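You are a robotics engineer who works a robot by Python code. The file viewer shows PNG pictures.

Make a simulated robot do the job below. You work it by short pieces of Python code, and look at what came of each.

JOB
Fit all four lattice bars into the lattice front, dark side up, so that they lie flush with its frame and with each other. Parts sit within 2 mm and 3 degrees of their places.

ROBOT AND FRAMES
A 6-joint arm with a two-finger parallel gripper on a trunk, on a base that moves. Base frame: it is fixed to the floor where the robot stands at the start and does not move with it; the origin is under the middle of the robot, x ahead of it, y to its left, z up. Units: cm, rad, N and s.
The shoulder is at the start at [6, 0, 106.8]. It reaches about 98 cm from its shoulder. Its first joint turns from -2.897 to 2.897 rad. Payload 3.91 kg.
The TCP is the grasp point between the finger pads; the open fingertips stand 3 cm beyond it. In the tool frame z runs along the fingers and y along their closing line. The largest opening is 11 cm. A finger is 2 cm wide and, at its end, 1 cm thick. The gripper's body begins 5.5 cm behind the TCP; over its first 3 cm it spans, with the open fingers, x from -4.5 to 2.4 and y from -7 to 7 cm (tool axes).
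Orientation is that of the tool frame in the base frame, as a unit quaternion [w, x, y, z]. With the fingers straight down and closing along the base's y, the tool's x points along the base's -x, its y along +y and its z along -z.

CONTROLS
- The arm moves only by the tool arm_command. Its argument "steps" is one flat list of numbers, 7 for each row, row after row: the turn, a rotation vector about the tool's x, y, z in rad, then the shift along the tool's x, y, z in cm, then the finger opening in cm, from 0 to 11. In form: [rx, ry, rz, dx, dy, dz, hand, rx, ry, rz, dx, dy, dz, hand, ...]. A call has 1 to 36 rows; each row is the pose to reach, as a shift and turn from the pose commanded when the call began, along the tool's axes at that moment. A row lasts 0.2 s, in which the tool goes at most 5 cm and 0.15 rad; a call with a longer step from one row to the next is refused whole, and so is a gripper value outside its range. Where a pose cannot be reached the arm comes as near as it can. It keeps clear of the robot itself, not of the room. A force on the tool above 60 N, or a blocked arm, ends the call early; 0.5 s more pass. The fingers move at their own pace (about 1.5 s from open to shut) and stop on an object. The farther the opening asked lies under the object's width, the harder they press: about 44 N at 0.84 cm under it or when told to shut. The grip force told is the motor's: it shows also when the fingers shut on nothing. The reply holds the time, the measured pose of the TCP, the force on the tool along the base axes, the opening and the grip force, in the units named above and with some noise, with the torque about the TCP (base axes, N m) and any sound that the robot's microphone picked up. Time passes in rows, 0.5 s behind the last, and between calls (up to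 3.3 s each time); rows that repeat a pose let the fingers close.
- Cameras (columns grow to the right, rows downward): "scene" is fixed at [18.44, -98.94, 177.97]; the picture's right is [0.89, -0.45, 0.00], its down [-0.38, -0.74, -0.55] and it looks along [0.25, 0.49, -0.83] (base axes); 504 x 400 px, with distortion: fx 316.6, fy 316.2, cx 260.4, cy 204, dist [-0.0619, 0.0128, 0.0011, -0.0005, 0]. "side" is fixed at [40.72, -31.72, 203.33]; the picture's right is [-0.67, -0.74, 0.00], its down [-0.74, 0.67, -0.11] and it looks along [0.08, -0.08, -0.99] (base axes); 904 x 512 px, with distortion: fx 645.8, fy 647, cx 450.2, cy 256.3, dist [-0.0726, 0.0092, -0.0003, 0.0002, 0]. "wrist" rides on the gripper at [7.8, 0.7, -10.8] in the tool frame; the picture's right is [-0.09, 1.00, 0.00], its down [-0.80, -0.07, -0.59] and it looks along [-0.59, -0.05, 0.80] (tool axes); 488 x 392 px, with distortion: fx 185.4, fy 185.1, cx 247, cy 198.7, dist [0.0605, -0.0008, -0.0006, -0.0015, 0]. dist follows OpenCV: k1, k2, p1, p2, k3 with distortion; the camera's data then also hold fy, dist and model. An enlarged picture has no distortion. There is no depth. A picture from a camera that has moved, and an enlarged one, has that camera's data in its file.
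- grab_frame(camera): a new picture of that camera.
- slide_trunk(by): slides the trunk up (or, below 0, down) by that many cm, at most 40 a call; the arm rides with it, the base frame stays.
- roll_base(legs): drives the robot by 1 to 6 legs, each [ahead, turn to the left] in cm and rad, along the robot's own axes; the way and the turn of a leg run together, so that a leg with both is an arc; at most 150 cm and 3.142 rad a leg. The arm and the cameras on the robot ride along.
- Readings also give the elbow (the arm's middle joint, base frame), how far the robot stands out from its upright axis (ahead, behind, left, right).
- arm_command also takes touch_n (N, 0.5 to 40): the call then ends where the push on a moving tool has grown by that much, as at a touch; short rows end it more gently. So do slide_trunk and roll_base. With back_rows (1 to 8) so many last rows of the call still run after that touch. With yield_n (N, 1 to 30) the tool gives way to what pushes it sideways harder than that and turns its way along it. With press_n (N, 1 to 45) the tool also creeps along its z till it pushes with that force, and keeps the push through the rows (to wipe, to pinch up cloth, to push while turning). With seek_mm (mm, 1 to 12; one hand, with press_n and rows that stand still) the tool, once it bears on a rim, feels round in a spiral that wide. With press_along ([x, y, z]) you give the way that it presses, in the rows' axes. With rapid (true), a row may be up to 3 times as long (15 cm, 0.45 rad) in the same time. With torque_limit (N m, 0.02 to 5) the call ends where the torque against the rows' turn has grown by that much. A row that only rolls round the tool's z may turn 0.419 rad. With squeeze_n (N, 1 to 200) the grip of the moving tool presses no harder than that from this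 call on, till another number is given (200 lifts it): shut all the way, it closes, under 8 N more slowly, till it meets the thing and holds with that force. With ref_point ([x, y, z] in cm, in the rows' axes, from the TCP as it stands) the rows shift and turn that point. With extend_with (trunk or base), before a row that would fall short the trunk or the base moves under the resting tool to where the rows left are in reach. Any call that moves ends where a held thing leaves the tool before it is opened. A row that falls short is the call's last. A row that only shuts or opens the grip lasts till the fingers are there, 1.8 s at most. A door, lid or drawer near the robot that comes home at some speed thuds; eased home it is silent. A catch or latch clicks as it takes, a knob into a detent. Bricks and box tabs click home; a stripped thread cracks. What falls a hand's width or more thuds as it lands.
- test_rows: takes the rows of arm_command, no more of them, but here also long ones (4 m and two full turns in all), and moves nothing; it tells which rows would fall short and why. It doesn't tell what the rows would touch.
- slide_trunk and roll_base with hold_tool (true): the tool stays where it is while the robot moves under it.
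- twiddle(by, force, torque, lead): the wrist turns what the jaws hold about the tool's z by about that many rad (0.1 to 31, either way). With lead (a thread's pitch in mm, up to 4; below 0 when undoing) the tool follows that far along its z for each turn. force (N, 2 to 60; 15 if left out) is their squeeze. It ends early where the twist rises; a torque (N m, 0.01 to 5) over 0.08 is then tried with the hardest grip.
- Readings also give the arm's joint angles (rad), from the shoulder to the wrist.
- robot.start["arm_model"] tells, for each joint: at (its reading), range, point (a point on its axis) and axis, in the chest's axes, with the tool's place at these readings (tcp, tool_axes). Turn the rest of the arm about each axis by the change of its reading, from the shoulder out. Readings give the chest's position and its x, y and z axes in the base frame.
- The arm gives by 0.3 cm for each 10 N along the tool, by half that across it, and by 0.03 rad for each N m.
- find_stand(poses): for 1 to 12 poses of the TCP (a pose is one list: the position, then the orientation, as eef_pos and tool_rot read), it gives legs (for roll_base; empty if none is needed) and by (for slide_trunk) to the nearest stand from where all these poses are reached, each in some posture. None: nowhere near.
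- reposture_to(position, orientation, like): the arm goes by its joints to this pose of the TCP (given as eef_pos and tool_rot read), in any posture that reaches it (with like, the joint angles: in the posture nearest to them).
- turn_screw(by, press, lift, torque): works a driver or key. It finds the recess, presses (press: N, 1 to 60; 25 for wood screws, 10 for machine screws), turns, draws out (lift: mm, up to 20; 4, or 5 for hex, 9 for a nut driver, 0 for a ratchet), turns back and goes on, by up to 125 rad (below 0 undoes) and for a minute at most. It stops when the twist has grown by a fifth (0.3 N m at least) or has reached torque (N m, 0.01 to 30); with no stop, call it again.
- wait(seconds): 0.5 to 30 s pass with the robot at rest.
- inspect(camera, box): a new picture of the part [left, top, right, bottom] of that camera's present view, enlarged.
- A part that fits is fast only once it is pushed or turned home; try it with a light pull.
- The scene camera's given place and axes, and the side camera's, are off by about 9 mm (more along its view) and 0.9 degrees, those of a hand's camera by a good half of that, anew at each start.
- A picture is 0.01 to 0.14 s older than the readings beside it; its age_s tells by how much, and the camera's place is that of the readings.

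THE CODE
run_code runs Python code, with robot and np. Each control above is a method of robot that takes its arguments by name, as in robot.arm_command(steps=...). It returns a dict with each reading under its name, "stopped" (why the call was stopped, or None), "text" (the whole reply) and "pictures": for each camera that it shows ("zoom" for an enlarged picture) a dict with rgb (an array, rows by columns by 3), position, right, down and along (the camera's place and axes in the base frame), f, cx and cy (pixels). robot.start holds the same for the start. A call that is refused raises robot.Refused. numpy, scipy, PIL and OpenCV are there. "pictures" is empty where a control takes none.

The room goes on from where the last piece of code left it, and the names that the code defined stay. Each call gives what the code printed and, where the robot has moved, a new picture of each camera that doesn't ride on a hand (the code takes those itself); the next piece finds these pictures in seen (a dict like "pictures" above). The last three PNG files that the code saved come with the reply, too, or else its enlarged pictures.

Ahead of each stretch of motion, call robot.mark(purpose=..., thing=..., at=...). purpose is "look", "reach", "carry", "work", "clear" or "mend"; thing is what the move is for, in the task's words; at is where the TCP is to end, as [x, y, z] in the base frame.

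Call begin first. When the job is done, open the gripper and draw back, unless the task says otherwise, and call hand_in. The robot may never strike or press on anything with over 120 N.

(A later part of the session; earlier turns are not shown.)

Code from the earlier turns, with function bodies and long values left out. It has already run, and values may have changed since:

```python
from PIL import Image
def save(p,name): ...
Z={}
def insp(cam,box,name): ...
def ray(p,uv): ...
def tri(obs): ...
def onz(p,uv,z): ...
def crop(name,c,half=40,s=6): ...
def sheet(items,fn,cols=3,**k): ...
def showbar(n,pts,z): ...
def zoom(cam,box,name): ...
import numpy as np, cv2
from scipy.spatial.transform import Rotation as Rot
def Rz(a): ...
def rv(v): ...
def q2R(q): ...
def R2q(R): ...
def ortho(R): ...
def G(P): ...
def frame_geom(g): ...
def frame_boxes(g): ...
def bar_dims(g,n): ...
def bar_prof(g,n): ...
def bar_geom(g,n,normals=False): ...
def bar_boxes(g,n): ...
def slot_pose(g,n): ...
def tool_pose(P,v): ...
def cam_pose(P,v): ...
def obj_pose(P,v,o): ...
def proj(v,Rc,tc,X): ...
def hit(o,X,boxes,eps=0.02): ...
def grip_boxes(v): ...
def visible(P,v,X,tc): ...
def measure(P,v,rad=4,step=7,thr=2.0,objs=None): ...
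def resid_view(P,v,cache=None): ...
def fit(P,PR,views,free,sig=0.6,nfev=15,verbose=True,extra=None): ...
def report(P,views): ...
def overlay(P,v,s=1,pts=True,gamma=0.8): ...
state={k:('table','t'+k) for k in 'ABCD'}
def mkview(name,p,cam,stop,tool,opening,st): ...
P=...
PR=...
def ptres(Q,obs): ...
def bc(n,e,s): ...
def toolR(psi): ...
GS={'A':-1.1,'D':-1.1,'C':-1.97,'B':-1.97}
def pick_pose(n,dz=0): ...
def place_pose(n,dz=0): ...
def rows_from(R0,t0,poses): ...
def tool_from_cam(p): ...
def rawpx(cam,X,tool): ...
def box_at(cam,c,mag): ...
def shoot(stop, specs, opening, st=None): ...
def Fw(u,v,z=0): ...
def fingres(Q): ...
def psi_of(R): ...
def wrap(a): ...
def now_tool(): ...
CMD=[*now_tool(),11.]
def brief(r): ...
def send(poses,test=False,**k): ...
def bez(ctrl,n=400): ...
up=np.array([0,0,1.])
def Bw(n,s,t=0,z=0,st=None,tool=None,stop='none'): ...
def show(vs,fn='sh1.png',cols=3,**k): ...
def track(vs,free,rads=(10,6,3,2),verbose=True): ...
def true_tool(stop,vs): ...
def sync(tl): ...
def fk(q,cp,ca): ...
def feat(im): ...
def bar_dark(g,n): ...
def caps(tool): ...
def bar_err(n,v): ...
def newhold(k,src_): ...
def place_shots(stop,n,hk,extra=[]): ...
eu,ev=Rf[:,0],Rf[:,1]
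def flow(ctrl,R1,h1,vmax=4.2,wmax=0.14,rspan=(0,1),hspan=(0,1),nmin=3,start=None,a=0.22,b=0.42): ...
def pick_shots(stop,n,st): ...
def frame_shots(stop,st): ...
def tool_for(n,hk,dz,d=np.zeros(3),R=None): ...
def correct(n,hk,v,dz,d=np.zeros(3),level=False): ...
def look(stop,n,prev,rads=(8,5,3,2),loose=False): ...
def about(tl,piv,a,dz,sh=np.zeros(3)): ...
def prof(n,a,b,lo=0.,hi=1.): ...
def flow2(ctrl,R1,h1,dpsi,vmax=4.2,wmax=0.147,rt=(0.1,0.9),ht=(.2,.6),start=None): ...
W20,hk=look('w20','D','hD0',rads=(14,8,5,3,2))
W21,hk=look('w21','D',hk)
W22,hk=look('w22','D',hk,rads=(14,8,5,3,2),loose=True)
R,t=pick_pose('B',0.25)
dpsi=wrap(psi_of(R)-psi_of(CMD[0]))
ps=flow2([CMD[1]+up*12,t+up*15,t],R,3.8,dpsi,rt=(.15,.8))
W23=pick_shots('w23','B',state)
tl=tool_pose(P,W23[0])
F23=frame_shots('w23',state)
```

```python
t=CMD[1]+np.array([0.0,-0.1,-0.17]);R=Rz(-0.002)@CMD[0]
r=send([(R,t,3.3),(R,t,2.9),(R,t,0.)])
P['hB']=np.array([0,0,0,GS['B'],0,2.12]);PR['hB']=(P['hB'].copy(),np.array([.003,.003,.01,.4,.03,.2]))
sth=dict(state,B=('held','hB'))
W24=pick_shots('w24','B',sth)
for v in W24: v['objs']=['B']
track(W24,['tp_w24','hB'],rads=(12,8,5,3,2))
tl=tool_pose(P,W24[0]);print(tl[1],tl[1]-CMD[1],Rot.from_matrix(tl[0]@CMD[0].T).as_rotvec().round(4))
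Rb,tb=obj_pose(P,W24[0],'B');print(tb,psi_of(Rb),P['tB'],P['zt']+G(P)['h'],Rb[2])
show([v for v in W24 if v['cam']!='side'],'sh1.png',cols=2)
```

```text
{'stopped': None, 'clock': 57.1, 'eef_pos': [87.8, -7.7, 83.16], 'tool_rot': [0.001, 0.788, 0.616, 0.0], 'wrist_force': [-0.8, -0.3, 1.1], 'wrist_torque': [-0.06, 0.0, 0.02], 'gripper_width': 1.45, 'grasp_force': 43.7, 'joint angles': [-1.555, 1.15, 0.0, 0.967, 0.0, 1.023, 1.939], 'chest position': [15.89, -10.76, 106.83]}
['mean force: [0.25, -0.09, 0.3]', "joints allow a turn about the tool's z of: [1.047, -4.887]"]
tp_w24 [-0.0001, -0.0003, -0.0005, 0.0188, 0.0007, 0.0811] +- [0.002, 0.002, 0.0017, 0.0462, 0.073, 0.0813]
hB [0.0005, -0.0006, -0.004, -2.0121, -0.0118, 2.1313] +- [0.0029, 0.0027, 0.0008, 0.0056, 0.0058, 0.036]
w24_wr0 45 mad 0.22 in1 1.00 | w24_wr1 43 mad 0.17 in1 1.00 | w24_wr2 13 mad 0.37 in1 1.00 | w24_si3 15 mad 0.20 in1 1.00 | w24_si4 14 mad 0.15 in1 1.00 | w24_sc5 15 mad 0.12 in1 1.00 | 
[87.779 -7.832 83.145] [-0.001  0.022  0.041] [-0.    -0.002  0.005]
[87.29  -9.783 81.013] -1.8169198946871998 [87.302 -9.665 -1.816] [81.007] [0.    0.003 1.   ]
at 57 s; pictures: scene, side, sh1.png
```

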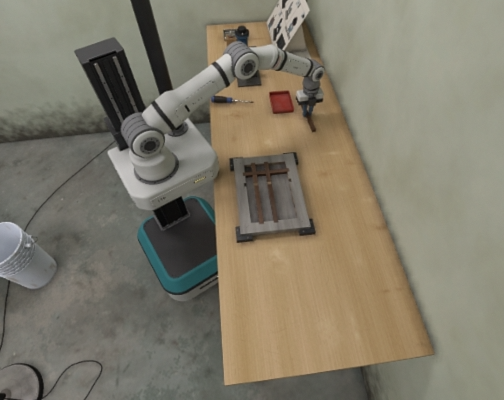

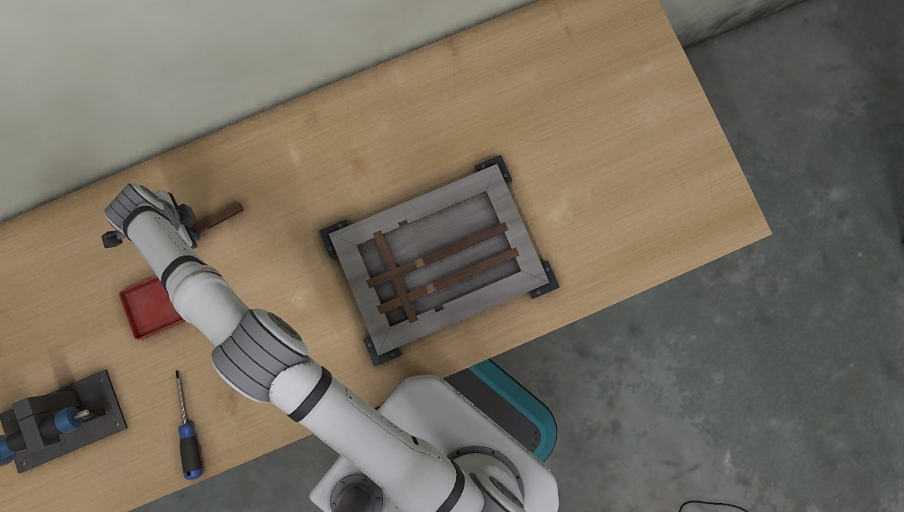

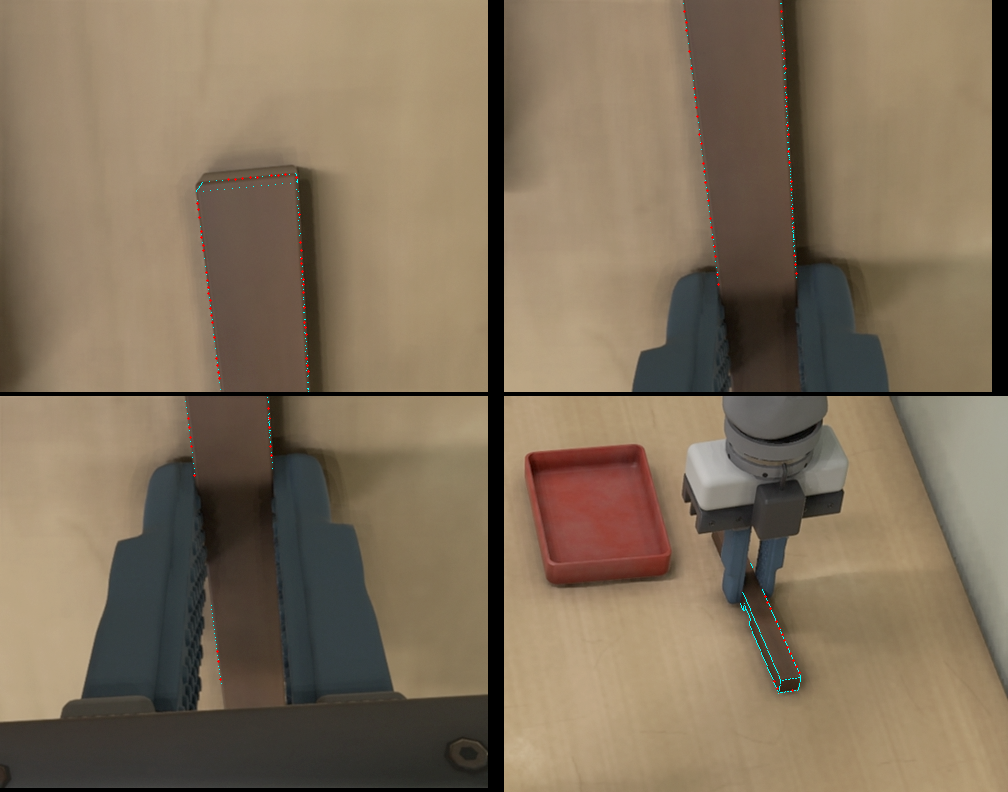

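```python
P['hB'][3]+=0.125;P['tp_w24'][3:]+=-0.125*tl[0][:,0]
track(W24,['tp_w24','hB'],rads=(3,2))
P['hB0']=P['hB'].copy();P['hB0'][1]=0.0;P['hB0'][2]=-0.001
dB=np.array([-0.015,0.003,0])
R,t=tool_for('B','hB0',1.72,dB);t=t-np.array([0.0,0.03,0.03])
dpsi=wrap(psi_of(R)-psi_of(CMD[0]))
ps=flow2([CMD[1]+up*14,t+up*10,t],R,0.,dpsi,vmax=4.0,rt=(.2,.82))
print(len(ps),dpsi,send(ps,test=True)['text']);print(np.array([np.r_[p[1],psi_of(p[0])] for p in ps[:8]]))
robot.mark(purpose='carry',thing='short lattice bar with two lower notches',at=[float(x) for x in tool_for('B','hB0',0)[1]])
r=send(ps)
W25,hk=look('w25','B','hB0',rads=(12,8,5,3,2))
show([W25[i] for i in (0,1,2,10)],cols=2);show([W25[8]],'sh2.png',cols=1)
```

```text
tp_w24 [-0.0, -0.0002, -0.0001, 0.0353, 0.0165, 0.0678] +- [0.002, 0.002, 0.0016, 0.0451, 0.0791, 0.0818]
hB [-0.0, -0.0002, -0.0041, -1.986, -0.0122, 2.1407] +- [0.0029, 0.0027, 0.0009, 0.0634, 0.0059, 0.0375]
w24_wr0 38 mad 0.23 in1 1.00 | w24_wr1 44 mad 0.18 in1 1.00 | w24_wr2 11 mad 0.40 in1 0.91 | w24_si3 15 mad 0.18 in1 1.00 | w24_si4 14 mad 0.18 in1 1.00 | w24_sc5 15 mad 0.17 in1 1.00 | 
20 1.4819760317925432 every row is in reach
[[ 87.778  -7.855  83.271   1.324]
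 [ 87.683  -7.927  84.318   1.324]
 [ 86.953  -8.484  86.506   1.324]
 [ 84.986  -9.981  88.975   1.324]
 [ 82.25  -12.064  90.841   1.377]
 [ 79.292 -14.316  92.108   1.51 ]
 [ 76.242 -16.638  92.966   1.644]
 [ 73.146 -18.995  93.517   1.779]]
{'stopped': None, 'clock': 61.4, 'eef_pos': [51.16, -35.96, 86.45], 'tool_rot': [-0.001, 0.167, 0.986, -0.001], 'wrist_force': [0.0, 0.2, -1.7], 'wrist_torque': [-0.04, -0.01, -0.03], 'gripper_width': 1.45, 'grasp_force': 44.4, 'joint angles': [-0.923, 0.499, 0.0, 2.272, -0.012, 0.37, -0.159], 'chest position': [15.91, -10.77, 106.82]}
["joints allow a turn about the tool's z of: [3.142, -2.793]"]
B err (along,across,up): notch end [ 0.138 -0.096  1.583] mid [ 0.138 -0.104  1.53 ] far end [ 0.137 -0.112  1.476] rot [-0.005  0.006 -0.001]
[-0.001  0.005 -0.003 -2.016 -0.006  2.147]
w25_wr0 109 mad 0.32 in1 0.99 | w25_wr1 76 mad 0.27 in1 0.96 | w25_wr2 28 mad 0.46 in1 0.96 | w25_wr3 151 mad 0.21 in1 0.99 | w25_wr4 139 mad 0.14 in1 1.00 | w25_wr5 106 mad 0.16 in1 0.99 | w25_wr6 117 mad 0.17 in1 0.99 | w25_wr7 17 mad 0.15 in1 0.94 | w25_si8 93 mad 0.18 in1 0.99 | w25_si9 91 mad 0.18 in1 1.00 | w25_sc10 155 mad 0.16 in1 1.00 | w25_sc11 138 mad 0.23 in1 0.99 | 
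true-cmd [ 0.066 -0.114 -0.153] [-0.004  0.002  0.001]
at 61 s; pictures: scene, side, sh1.png, sh2.png
```

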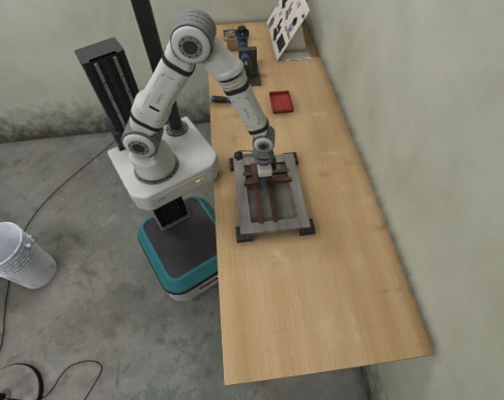

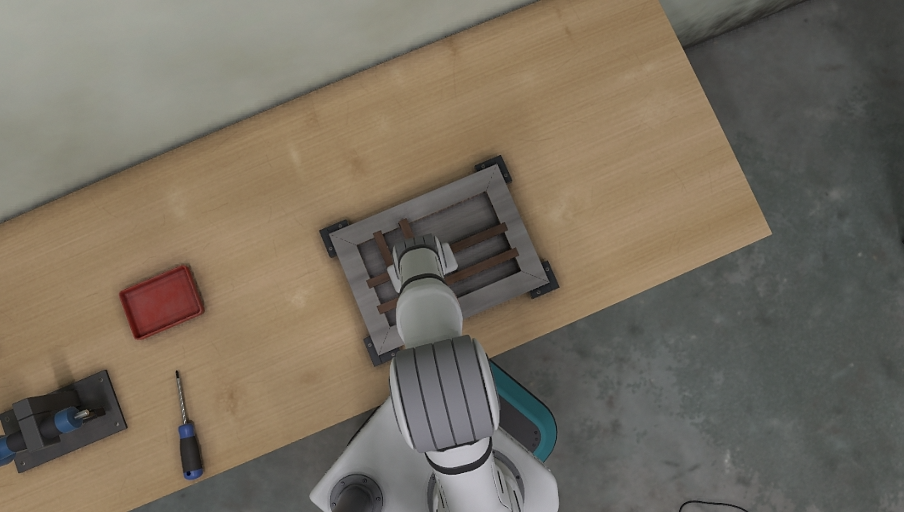

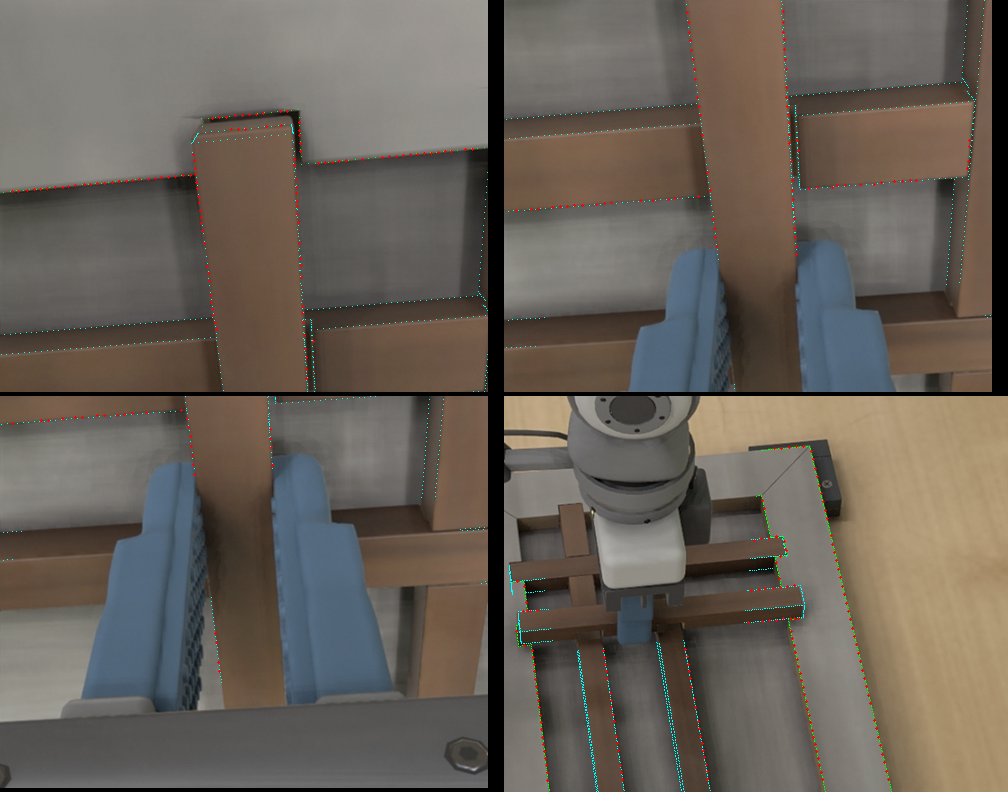

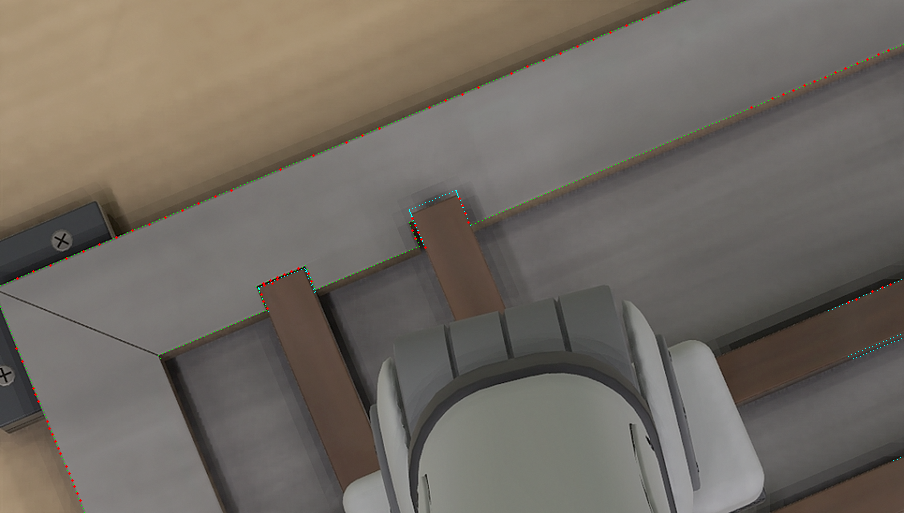

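```python
def track2(vs,free,n,rads):
    for rad in rads:
        for v in vs:
            measure(P,v,rad=rad)
            if v['cam']=='wrist' and n in v['M']:
                ids,uv,ns=v['M'][n];k=ids!=2
                if k.any(): v['M'][n]=(ids[k],uv[k],ns[k])
                else: del v['M'][n]
        fit(P,PR,vs,free,sig=max(.5,rad/4),verbose=False,nfev=20)
P[hk][3]+=0.11;PR[hk][0][3]=P[hk][3]
track2(W25,['tp_w25',hk],'B',(4,3,2));bar_err('B',W25[0]);print(P[hk]);report(P,W25)
a=overlay(P,W25[0],s=3,pts=False)[240:600,480:1020];b=overlay(P,W25[8],s=3,pts=False)[480:840,1050:1590];c=overlay(P,W25[10],s=3,pts=False)[400:760,0:1080]
Image.fromarray(np.vstack([np.hstack([a,b]),c])).save('sh1.png')
```

```text
B err (along,across,up): notch end [-0.004 -0.099  1.576] mid [-0.004 -0.107  1.528] far end [-0.004 -0.116  1.48 ] rot [-0.005  0.005 -0.001]
[-0.001  0.005 -0.003 -1.875 -0.007  2.15 ]
w25_wr0 107 mad 0.32 in1 0.99 | w25_wr1 71 mad 0.27 in1 0.97 | w25_wr2 29 mad 0.43 in1 0.97 | w25_wr3 150 mad 0.23 in1 0.98 | w25_wr4 135 mad 0.14 in1 0.99 | w25_wr5 100 mad 0.16 in1 0.99 | w25_wr6 116 mad 0.16 in1 1.00 | w25_wr7 17 mad 0.15 in1 0.94 | w25_si8 96 mad 0.18 in1 0.99 | w25_si9 91 mad 0.18 in1 1.00 | w25_sc10 158 mad 0.17 in1 1.00 | w25_sc11 139 mad 0.24 in1 0.99 |
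at 61 s; pictures: sh1.png
```

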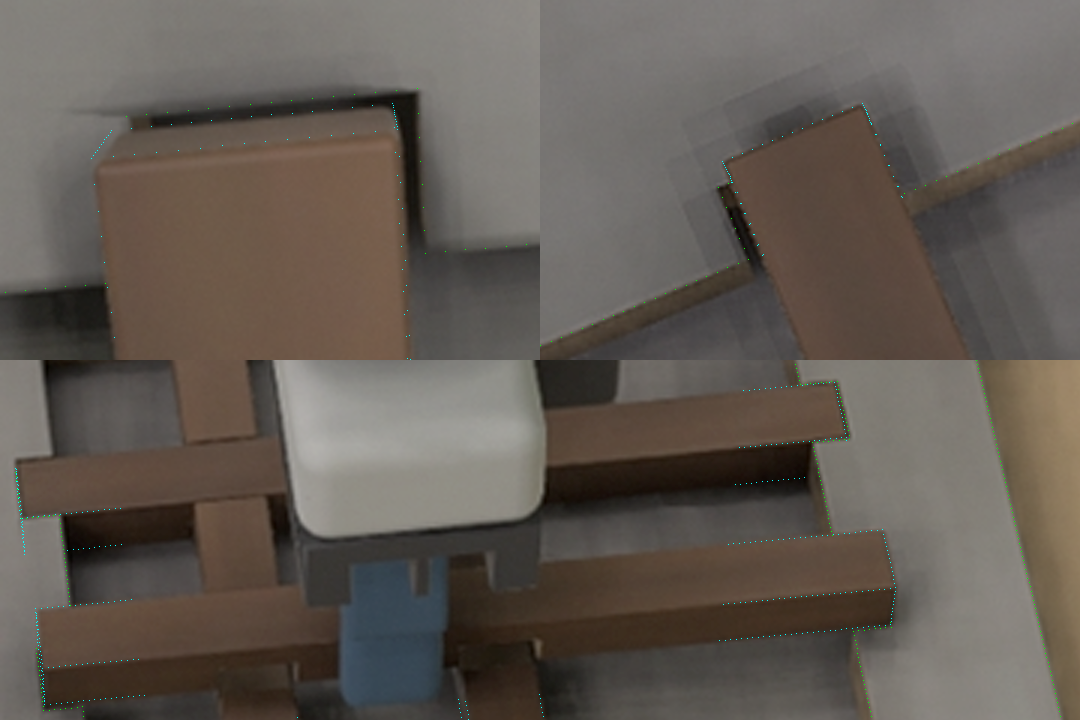

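```python
def look(stop,n,prev,rads=(8,5,3,2),loose=False):
    hk='h'+n+stop[1:];newhold(hk,prev)
    if loose: PR[hk][1][1]=.05
    vs=place_shots(stop,n,hk);track2(vs,['tp_'+stop,hk],n,rads);bar_err(n,vs[0]);print(P[hk].round(4));report(P,vs)
    tl=tool_pose(P,vs[0]);print('true-cmd',tl[1]-CMD[1],Rot.from_matrix(tl[0]@CMD[0].T).as_rotvec().round(4))
    return vs,hk
tl=tool_pose(P,W25[0]);sync(tl)
t=tl[1]-0.10*eu+0.005*ev-up*0.03
r=send(flow([t],tl[0],0,nmin=3))
W26,hk=look('w26','B',hk)
def close_view(W):
    a=overlay(P,W[0],s=3,pts=False)[240:600,480:1020];b=overlay(P,W[8],s=3,pts=False)[480:840,1050:1590];c=overlay(P,W[10],s=3,pts=False)[400:760,0:1080]
    Image.fromarray(np.vstack([np.hstack([a,b]),c])).save('sh1.png')
close_view(W26)
```

```text
{'stopped': None, 'clock': 62.1, 'eef_pos': [50.95, -35.63, 86.69], 'tool_rot': [-0.001, 0.168, 0.986, -0.001], 'wrist_force': [0.0, -0.1, -0.2], 'wrist_torque': [0.02, -0.01, -0.02], 'gripper_width': 1.45, 'grasp_force': 44.2, 'joint angles': [-0.927, 0.492, 0.0, 2.279, -0.012, 0.37, -0.155], 'chest position': [15.88, -10.76, 106.82]}
["joints allow a turn about the tool's z of: [3.142, -2.793]"]
B err (along,across,up): notch end [-0.149  0.081  1.742] mid [-0.149  0.057  1.72 ] far end [-0.149  0.034  1.697] rot [-0.005  0.003 -0.003]
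[-0.001  0.003 -0.004 -1.916 -0.018  2.152]
w26_wr0 91 mad 0.41 in1 0.99 | w26_wr1 80 mad 0.37 in1 0.97 | w26_wr2 37 mad 0.44 in1 1.00 | w26_wr3 158 mad 0.25 in1 0.99 | w26_wr4 123 mad 0.27 in1 0.99 | w26_wr5 107 mad 0.15 in1 1.00 | w26_wr6 121 mad 0.15 in1 1.00 | w26_wr7 19 mad 0.28 in1 0.89 | w26_si8 168 mad 0.18 in1 0.99 | w26_si9 82 mad 0.19 in1 1.00 | w26_sc10 164 mad 0.16 in1 1.00 | w26_sc11 151 mad 0.10 in1 0.99 | 
true-cmd [-0.159  0.137  0.222] [-0.001 -0.001 -0.   ]
at 62 s; pictures: scene, side, sh1.png
```

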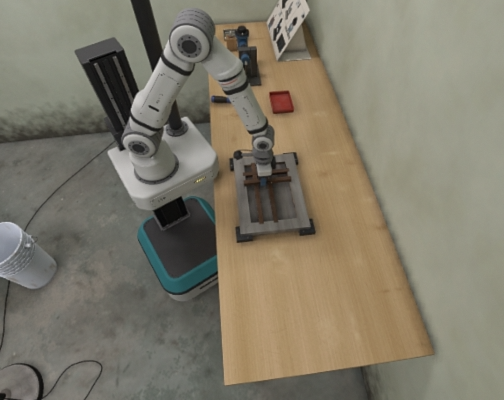

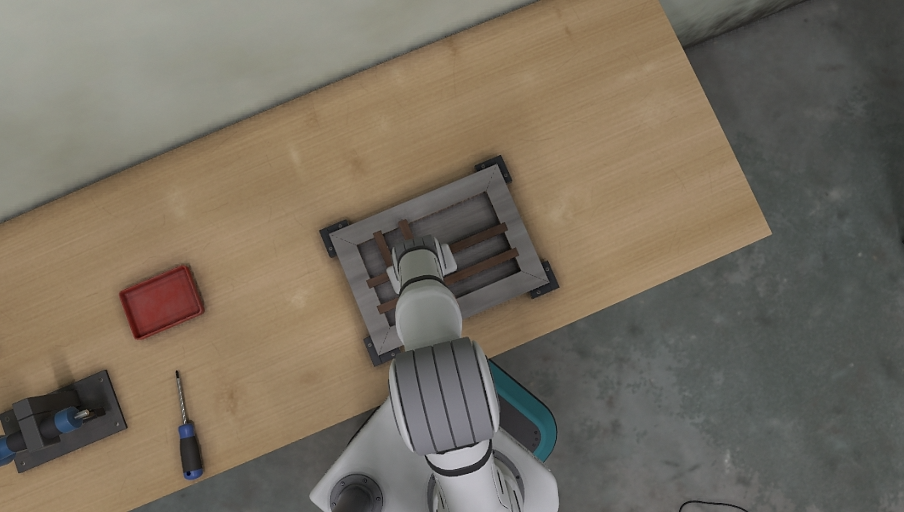

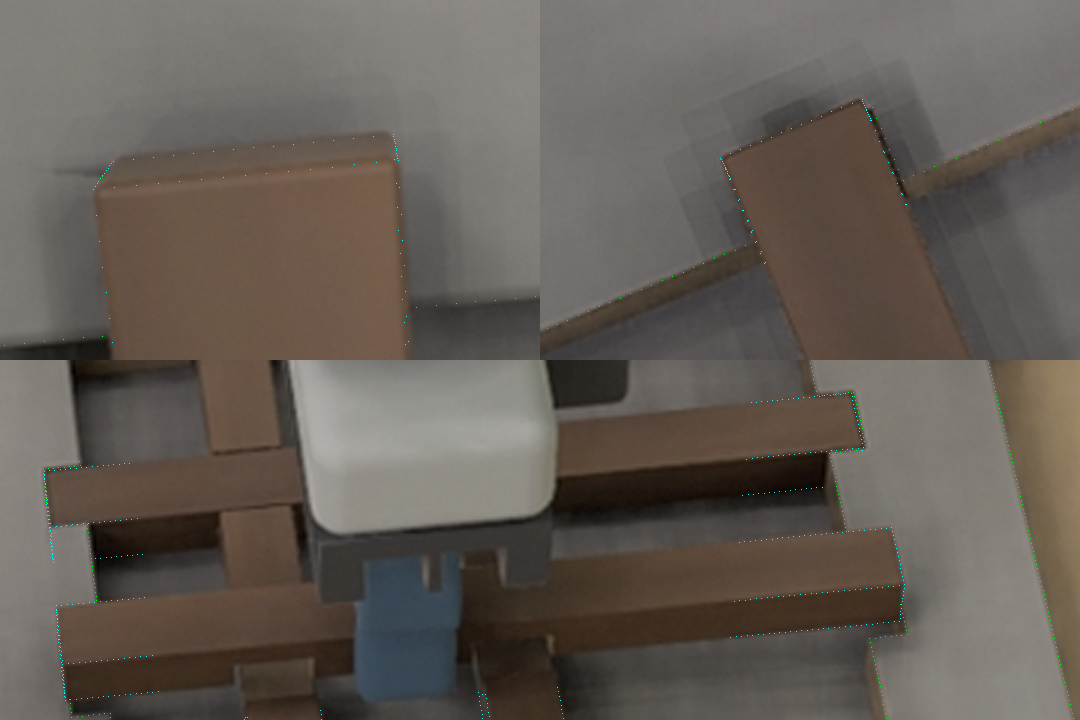

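```python
tl=tool_pose(P,W26[0]);sync(tl)
t=tl[1]+0.04*eu+0.14*ev-up*0.23
r=send(flow([t],tl[0],0,nmin=4))
W27,hk=look('w27','B',hk)
close_view(W27)
```

```text
{'stopped': None, 'clock': 63.3, 'eef_pos': [51.32, -35.83, 86.43], 'tool_rot': [-0.001, 0.166, 0.986, -0.002], 'wrist_force': [-0.5, -0.7, -0.2], 'wrist_torque': [-0.01, 0.02, -0.01], 'gripper_width': 1.45, 'grasp_force': 43.4, 'joint angles': [-0.927, 0.504, 0.0, 2.271, -0.012, 0.367, -0.155], 'chest position': [15.91, -10.78, 106.82]}
["joints allow a turn about the tool's z of: [3.142, -2.793]"]
B err (along,across,up): notch end [0.08  0.041 1.462] mid [0.08  0.036 1.416] far end [0.08  0.031 1.371] rot [-0.004  0.005 -0.001]
[-0.001  0.004 -0.002 -1.888 -0.006  2.13 ]
w27_wr0 103 mad 0.37 in1 1.00 | w27_wr1 67 mad 0.30 in1 0.99 | w27_wr2 32 mad 0.35 in1 0.91 | w27_wr3 151 mad 0.21 in1 0.96 | w27_wr4 119 mad 0.15 in1 1.00 | w27_wr5 96 mad 0.18 in1 0.99 | w27_wr6 121 mad 0.12 in1 0.99 | w27_wr7 19 mad 0.14 in1 1.00 | w27_si8 116 mad 0.23 in1 1.00 | w27_si9 81 mad 0.16 in1 0.99 | w27_sc10 169 mad 0.18 in1 1.00 | w27_sc11 148 mad 0.23 in1 1.00 | 
true-cmd [ 0.115 -0.035 -0.092] [0.001 0.001 0.   ]
at 63 s; pictures: scene, side, sh1.png
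```

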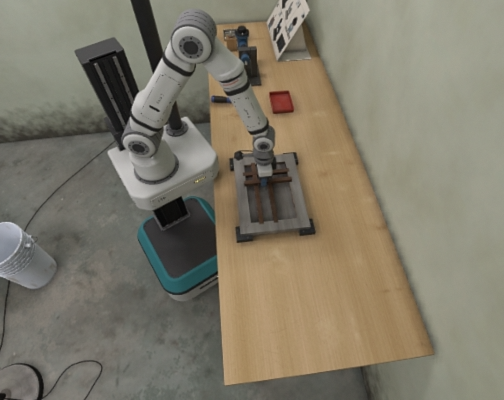

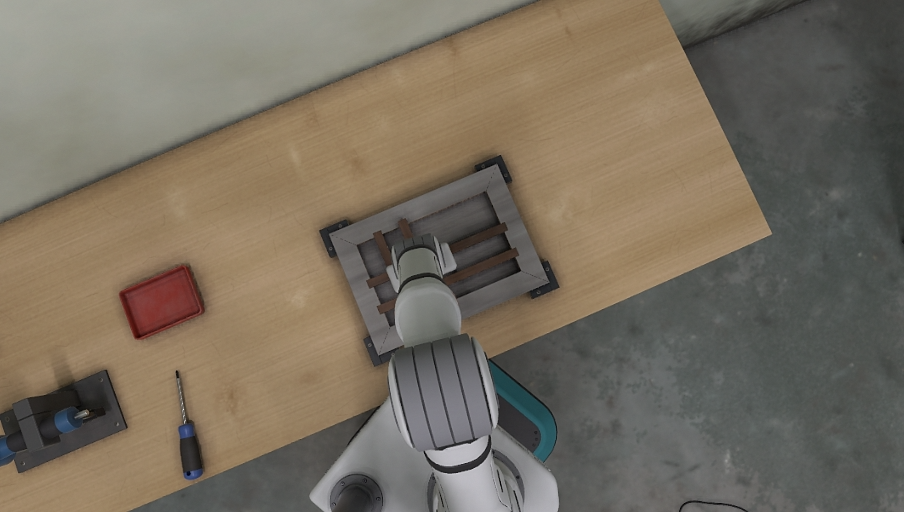

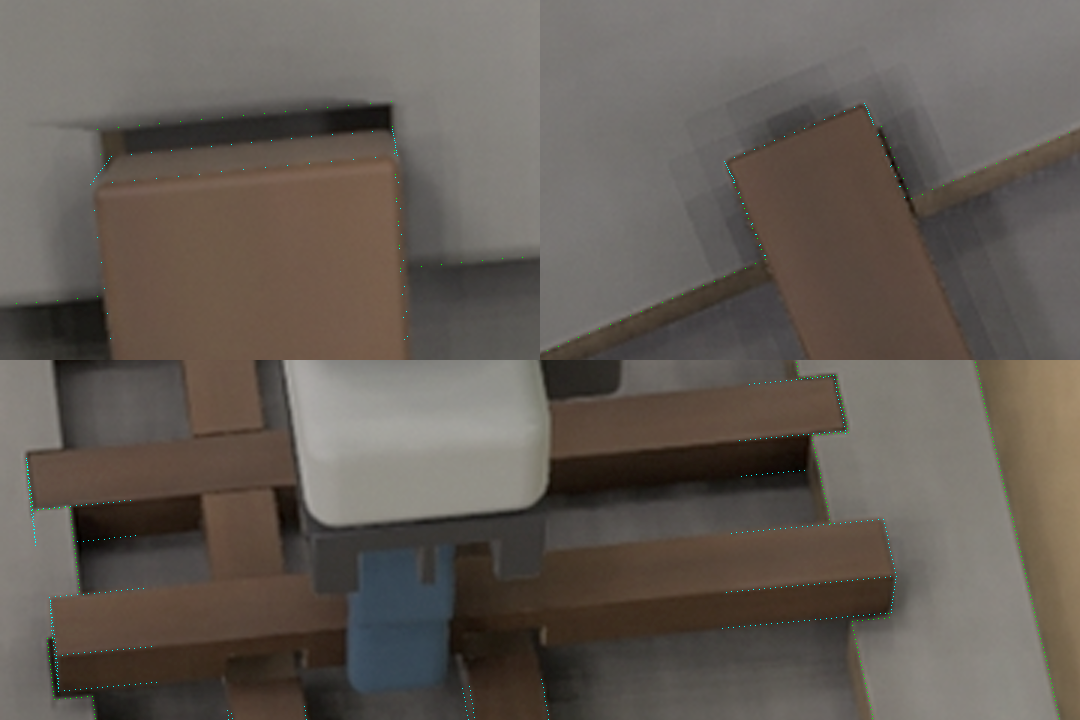

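```python
tl=tool_pose(P,W27[0]);sync(tl)
ps=[(tl[0],tl[1]+0.025*eu+a*ev-up*d,0.) for a,d in ((-.01,.08),(-.04,.18),(-.08,.27),(-.12,.35),(-.10,.46),(-.08,.62),(-.08,.8),(-.08,1.0),(-.08,1.22),(-.08,1.42),(-.08,1.56))]
r=send(ps,touch_n=6)
W28,hk=look('w28','B',hk,rads=(14,8,5,3,2),loose=True)
close_view(W28);show([W28[i] for i in (0,1,2,10)],'sh2.png',cols=2,pts=False)
```

```text
{'stopped': None, 'clock': 65.8, 'eef_pos': [51.1, -35.82, 84.85], 'tool_rot': [-0.001, 0.166, 0.986, -0.003], 'wrist_force': [3.0, -0.7, 2.0], 'wrist_torque': [0.02, 0.06, 0.02], 'gripper_width': 1.45, 'grasp_force': 43.6, 'joint angles': [-0.927, 0.539, 0.0, 2.276, -0.014, 0.326, -0.155], 'chest position': [15.9, -10.77, 106.83]}
["joints allow a turn about the tool's z of: [3.142, -2.793]"]
B err (along,across,up): notch end [-0.04   0.004  0.02 ] mid [-0.04   0.007  0.007] far end [-0.04   0.011 -0.006] rot [-0.004  0.001  0.   ]
[-0.     0.003 -0.002 -1.891 -0.006  2.119]
w28_wr0 99 mad 0.27 in1 1.00 | w28_wr1 51 mad 0.23 in1 0.90 | w28_wr2 20 mad 0.41 in1 0.90 | w28_wr3 116 mad 0.19 in1 0.90 | w28_wr4 106 mad 0.21 in1 0.97 | w28_wr5 88 mad 0.23 in1 1.00 | w28_wr6 131 mad 0.13 in1 0.98 | w28_wr7 16 mad 0.32 in1 1.00 | w28_si8 169 mad 0.16 in1 1.00 | w28_si9 85 mad 0.41 in1 1.00 | w28_sc10 160 mad 0.15 in1 1.00 | w28_sc11 145 mad 0.19 in1 1.00 | 
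true-cmd [-0.048  0.011  0.136] [-0.    -0.002  0.   ]
at 66 s; pictures: scene, side, sh1.png, sh2.png
```

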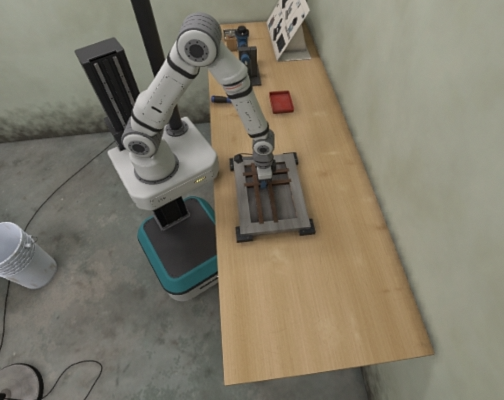

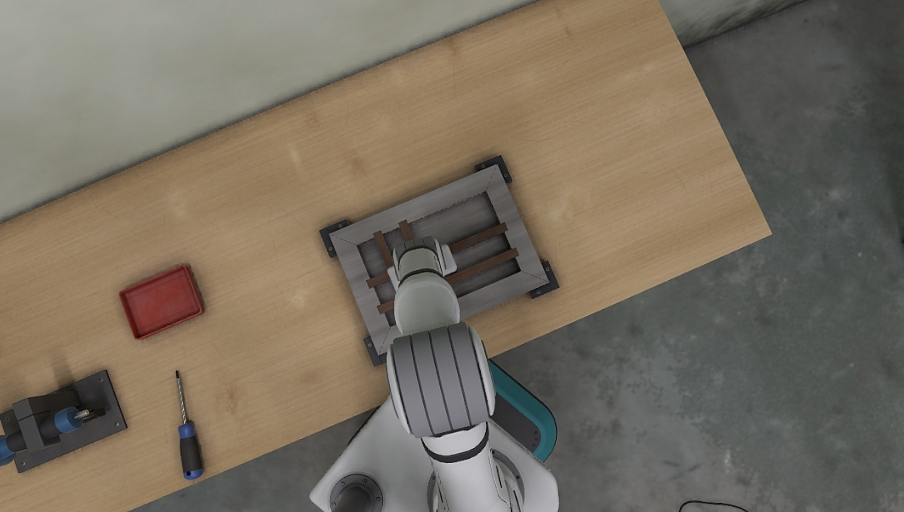

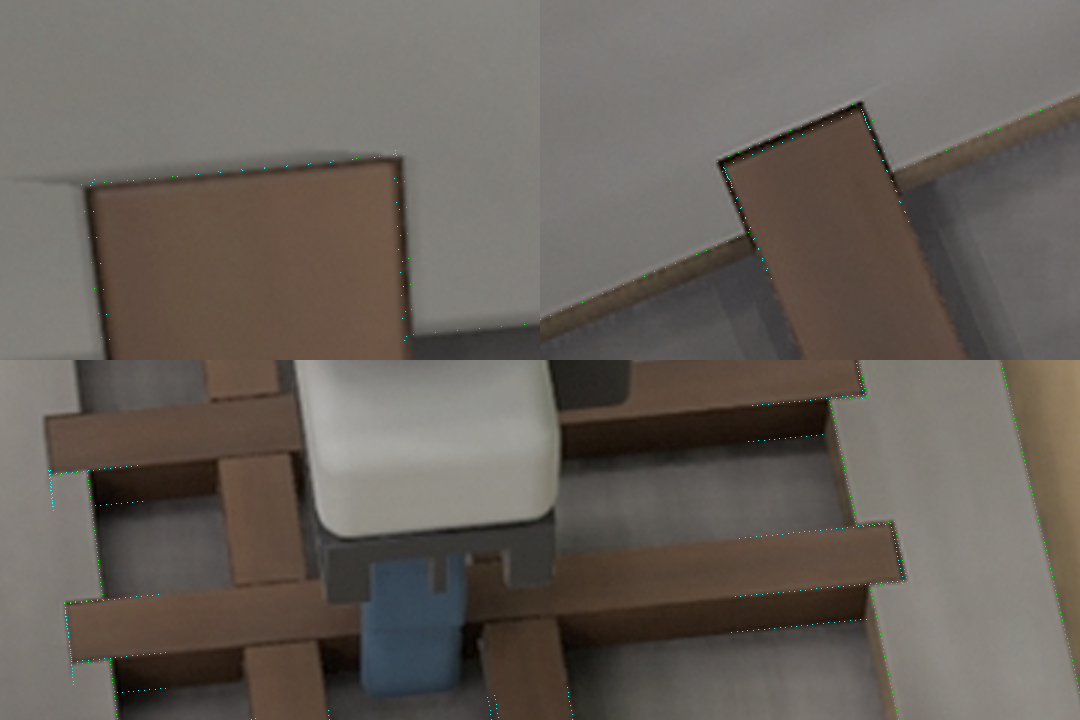

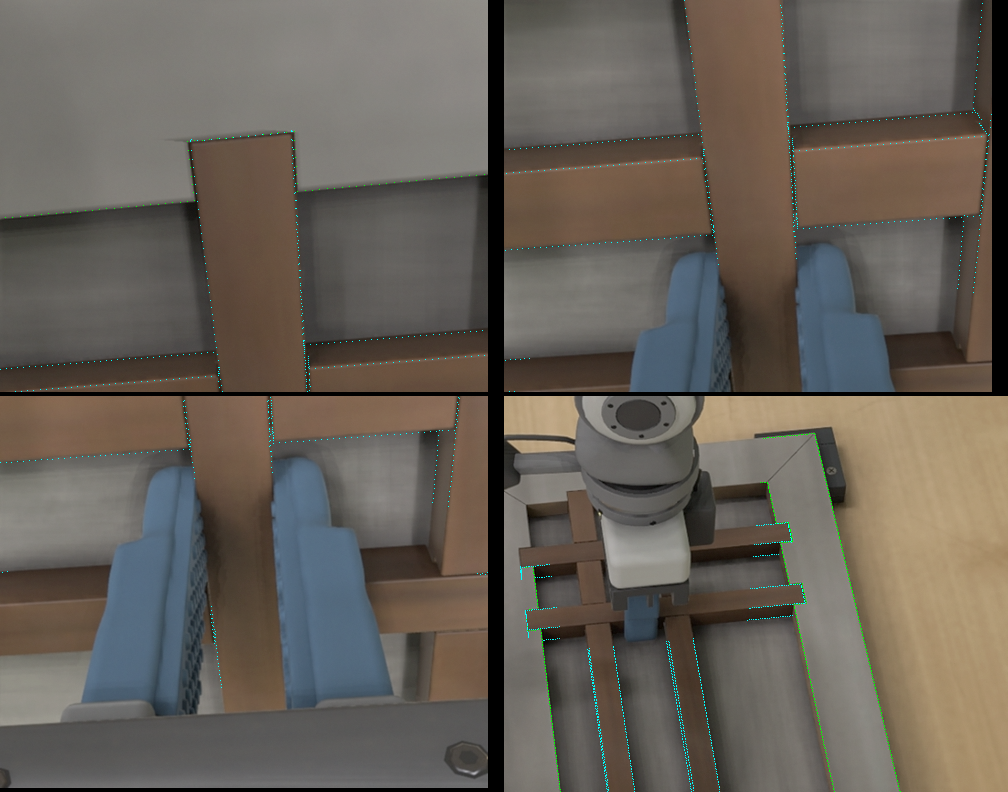

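```python
t0_=CMD[1]+0.04*ev+up*0.08
tE=np.array([57.,-10.,101.])
robot.mark(purpose='clear',thing='lattice front',at=[float(x) for x in tE])
r=send([(CMD[0],t0_,3.0)])
ps=flow2([CMD[1]+up*15,tE],CMD[0],6.,0.,ht=(.45,.95))
print(len(ps),send(ps,test=True)['text']);print(np.array([np.r_[p[1],p[2]] for p in ps[:7]]))
r=send(ps)
state['B']=('in','iB');P['iB']=np.array([0,0,0,0,-0.03,0.]);
for k in ('iA2','iC','iD','iB'): PR[k]=(np.zeros(6),np.array([.003,.02,.02,.2,.2,.5]))
FE=frame_shots('w29',state)
track(FE,['iA2','iC','iD','iB'],rads=(5,3,2));[bar_err(n,FE[0]) for n in 'ACDB']
insp('side',[310,140,570,375],'final_side');
Image.fromarray(np.hstack([FE[3]['rgb'],FE[4]['rgb']])).resize((1512,594),Image.LANCZOS).save('sh1.png')
save(Z['w29_si0'],'sh2.png')
```

```text
{'stopped': None, 'clock': 67.0, 'eef_pos': [51.09, -35.82, 84.82], 'tool_rot': [-0.001, 0.166, 0.986, -0.002], 'wrist_force': [-0.2, 0.5, 1.2], 'wrist_torque': [0.02, 0.0, 0.0], 'gripper_width': 2.99, 'grasp_force': 0.1, 'joint angles': [-0.927, 0.539, 0.0, 2.274, -0.012, 0.326, -0.157], 'chest position': [15.89, -10.77, 106.82]}
["joints allow a turn about the tool's z of: [3.142, -2.793]"]
13 every row is in reach
[[ 51.061 -35.922  85.198   3.   ]
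 [ 51.104 -35.733  87.305   3.   ]
 [ 51.353 -34.645  90.805   3.   ]
 [ 51.862 -32.425  93.978   3.   ]
 [ 52.551 -29.416  96.382   3.   ]
 [ 53.338 -25.983  98.098   3.001]
 [ 54.172 -22.344  99.294   3.291]]
{'stopped': None, 'clock': 69.9, 'eef_pos': [57.21, -10.02, 101.2], 'tool_rot': [-0.001, 0.166, 0.986, -0.003], 'wrist_force': [-0.3, -0.1, -0.4], 'wrist_torque': [0.01, -0.01, -0.01], 'gripper_width': 5.95, 'grasp_force': 0.0, 'joint angles': [-1.597, 0.213, 0.0, 2.143, -0.007, 0.789, 0.51], 'chest position': [15.89, -10.75, 106.82]}
["joints allow a turn about the tool's z of: [2.443, -3.491]"]
iA2 [0.0, -0.0006, 0.002, -0.0351, -0.009, 0.0051] +- [0.003, 0.0162, 0.0014, 0.0063, 0.0185, 0.2327]
iC [0.0002, 0.0019, 0.0033, -0.0055, -0.0023, -0.026] +- [0.003, 0.0036, 0.001, 0.0049, 0.0066, 0.0236]
iD [0.0, 0.0007, 0.0001, -0.0121, -0.0123, -0.0106] +- [0.003, 0.0034, 0.0007, 0.0067, 0.0058, 0.0361]
iB [-0.0, 0.0007, 0.0, -0.0109, -0.0382, -0.0041] +- [0.003, 0.0041, 0.0009, 0.0037, 0.0109, 0.0225]
w29_si0 433 mad 0.27 in1 0.99 | w29_si1 249 mad 0.17 in1 1.00 | w29_si2 381 mad 0.24 in1 0.99 | w29_sc3 285 mad 0.14 in1 1.00 | w29_sc4 298 mad 0.14 in1 1.00 | 
A err (along,across,up): notch end [-0.035 -0.037 -0.004] mid [-0.035 -0.009  0.005] far end [-0.035  0.019  0.014] rot [ 0.    -0.001  0.002]
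C err (along,across,up): notch end [-0.003 -0.024 -0.009] mid [-0.004  0.006 -0.026] far end [-0.004  0.036 -0.043] rot [0.    0.002 0.003]
D err (along,across,up): notch end [-0.013 -0.014 -0.001] mid [-0.013 -0.012 -0.011] far end [-0.013 -0.011 -0.02 ] rot [0.    0.001 0.   ]
B err (along,across,up): notch end [-0.039  0.011  0.002] mid [-0.039  0.011 -0.004] far end [-0.039  0.011 -0.011] rot [-0.     0.001  0.   ]
final_side {'position': array([ 40.72, -31.72, 203.33]), 'right': array([-0.67 , -0.742,  0.   ]), 'down': array([-0.737,  0.666, -0.113]), 'along': array([ 0.084, -0.076, -0.994]), 'f': 1403.9, 'cx': 474.4, 'cy': 253.6, 'age_s': 0.103, 'rgb': (513, 904, 3)}
at 70 s; pictures: scene, side, final_side.png, sh1.png, sh2.png
```

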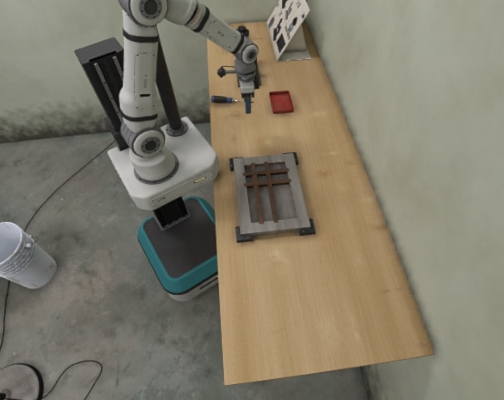

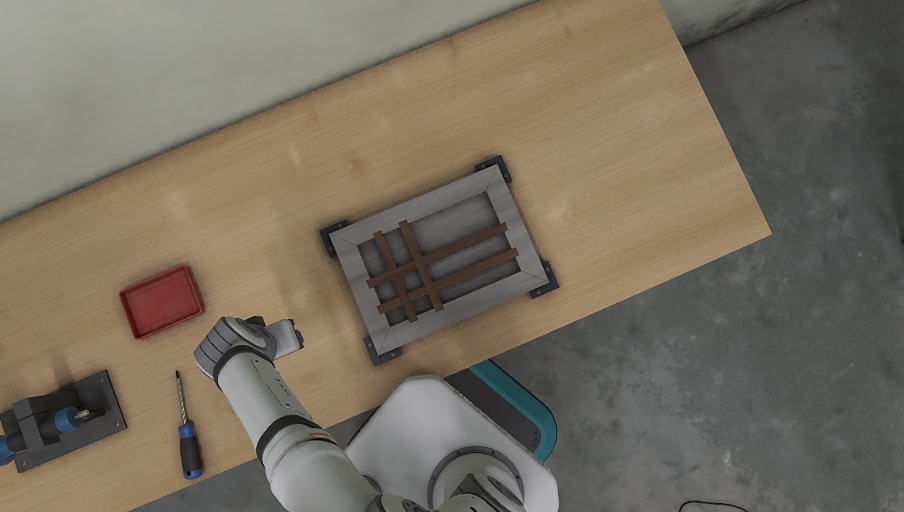

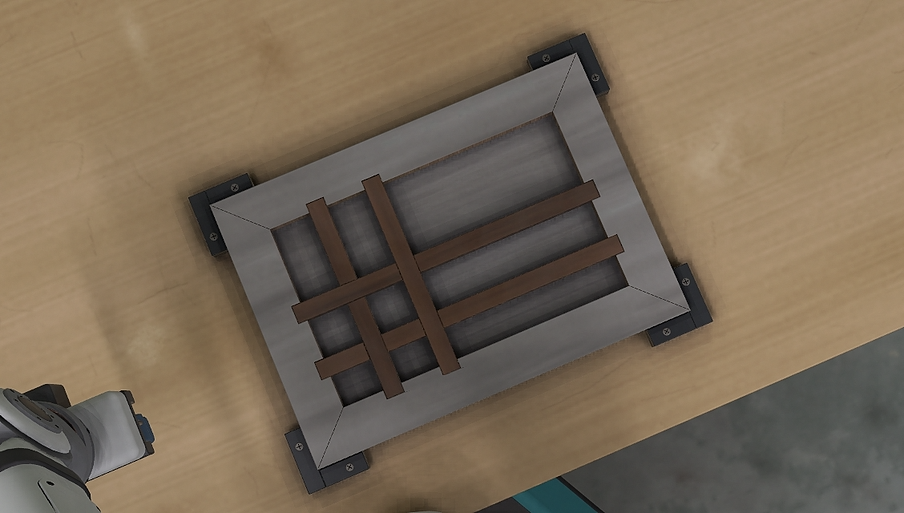

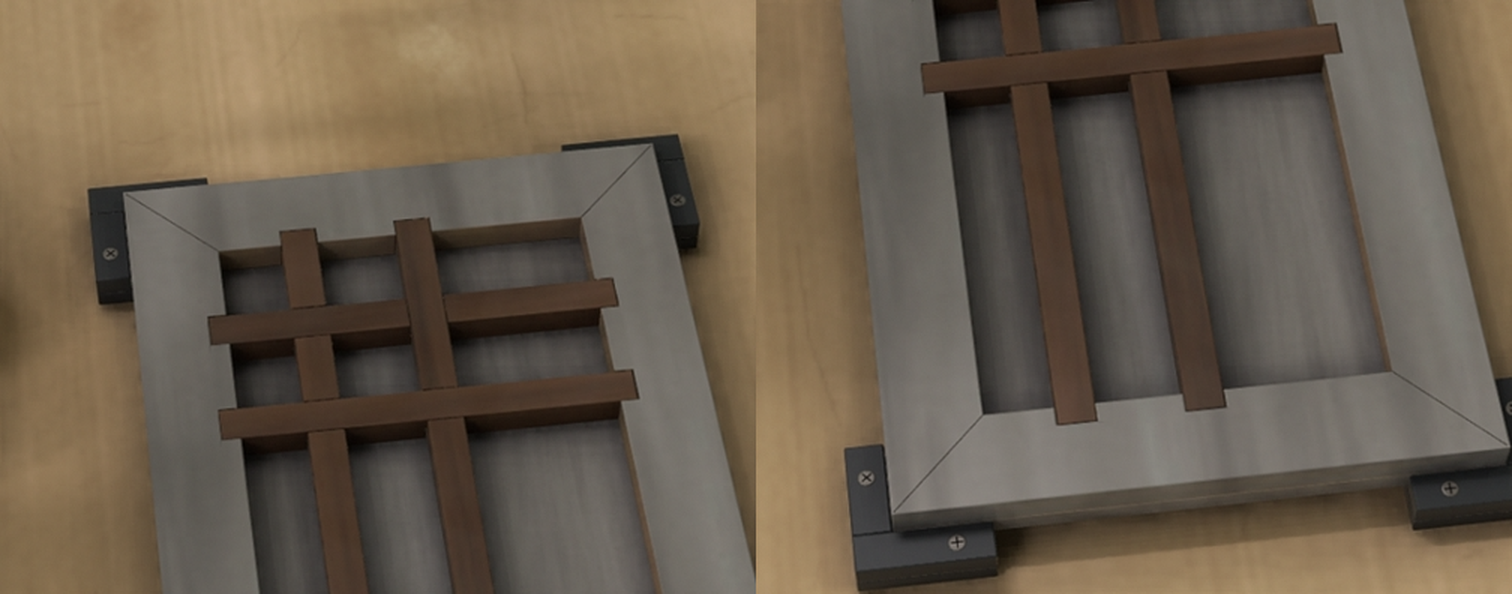

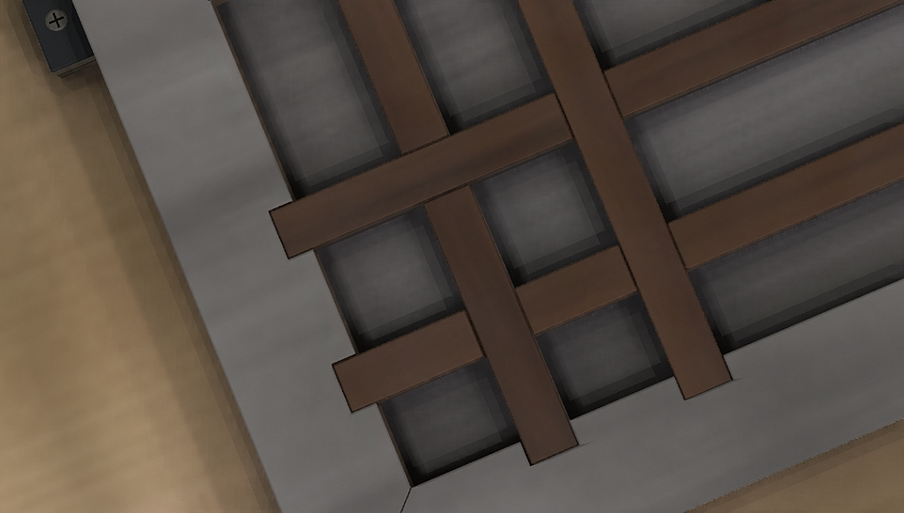

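Request:
hand_in()

```text
Handed in.
```

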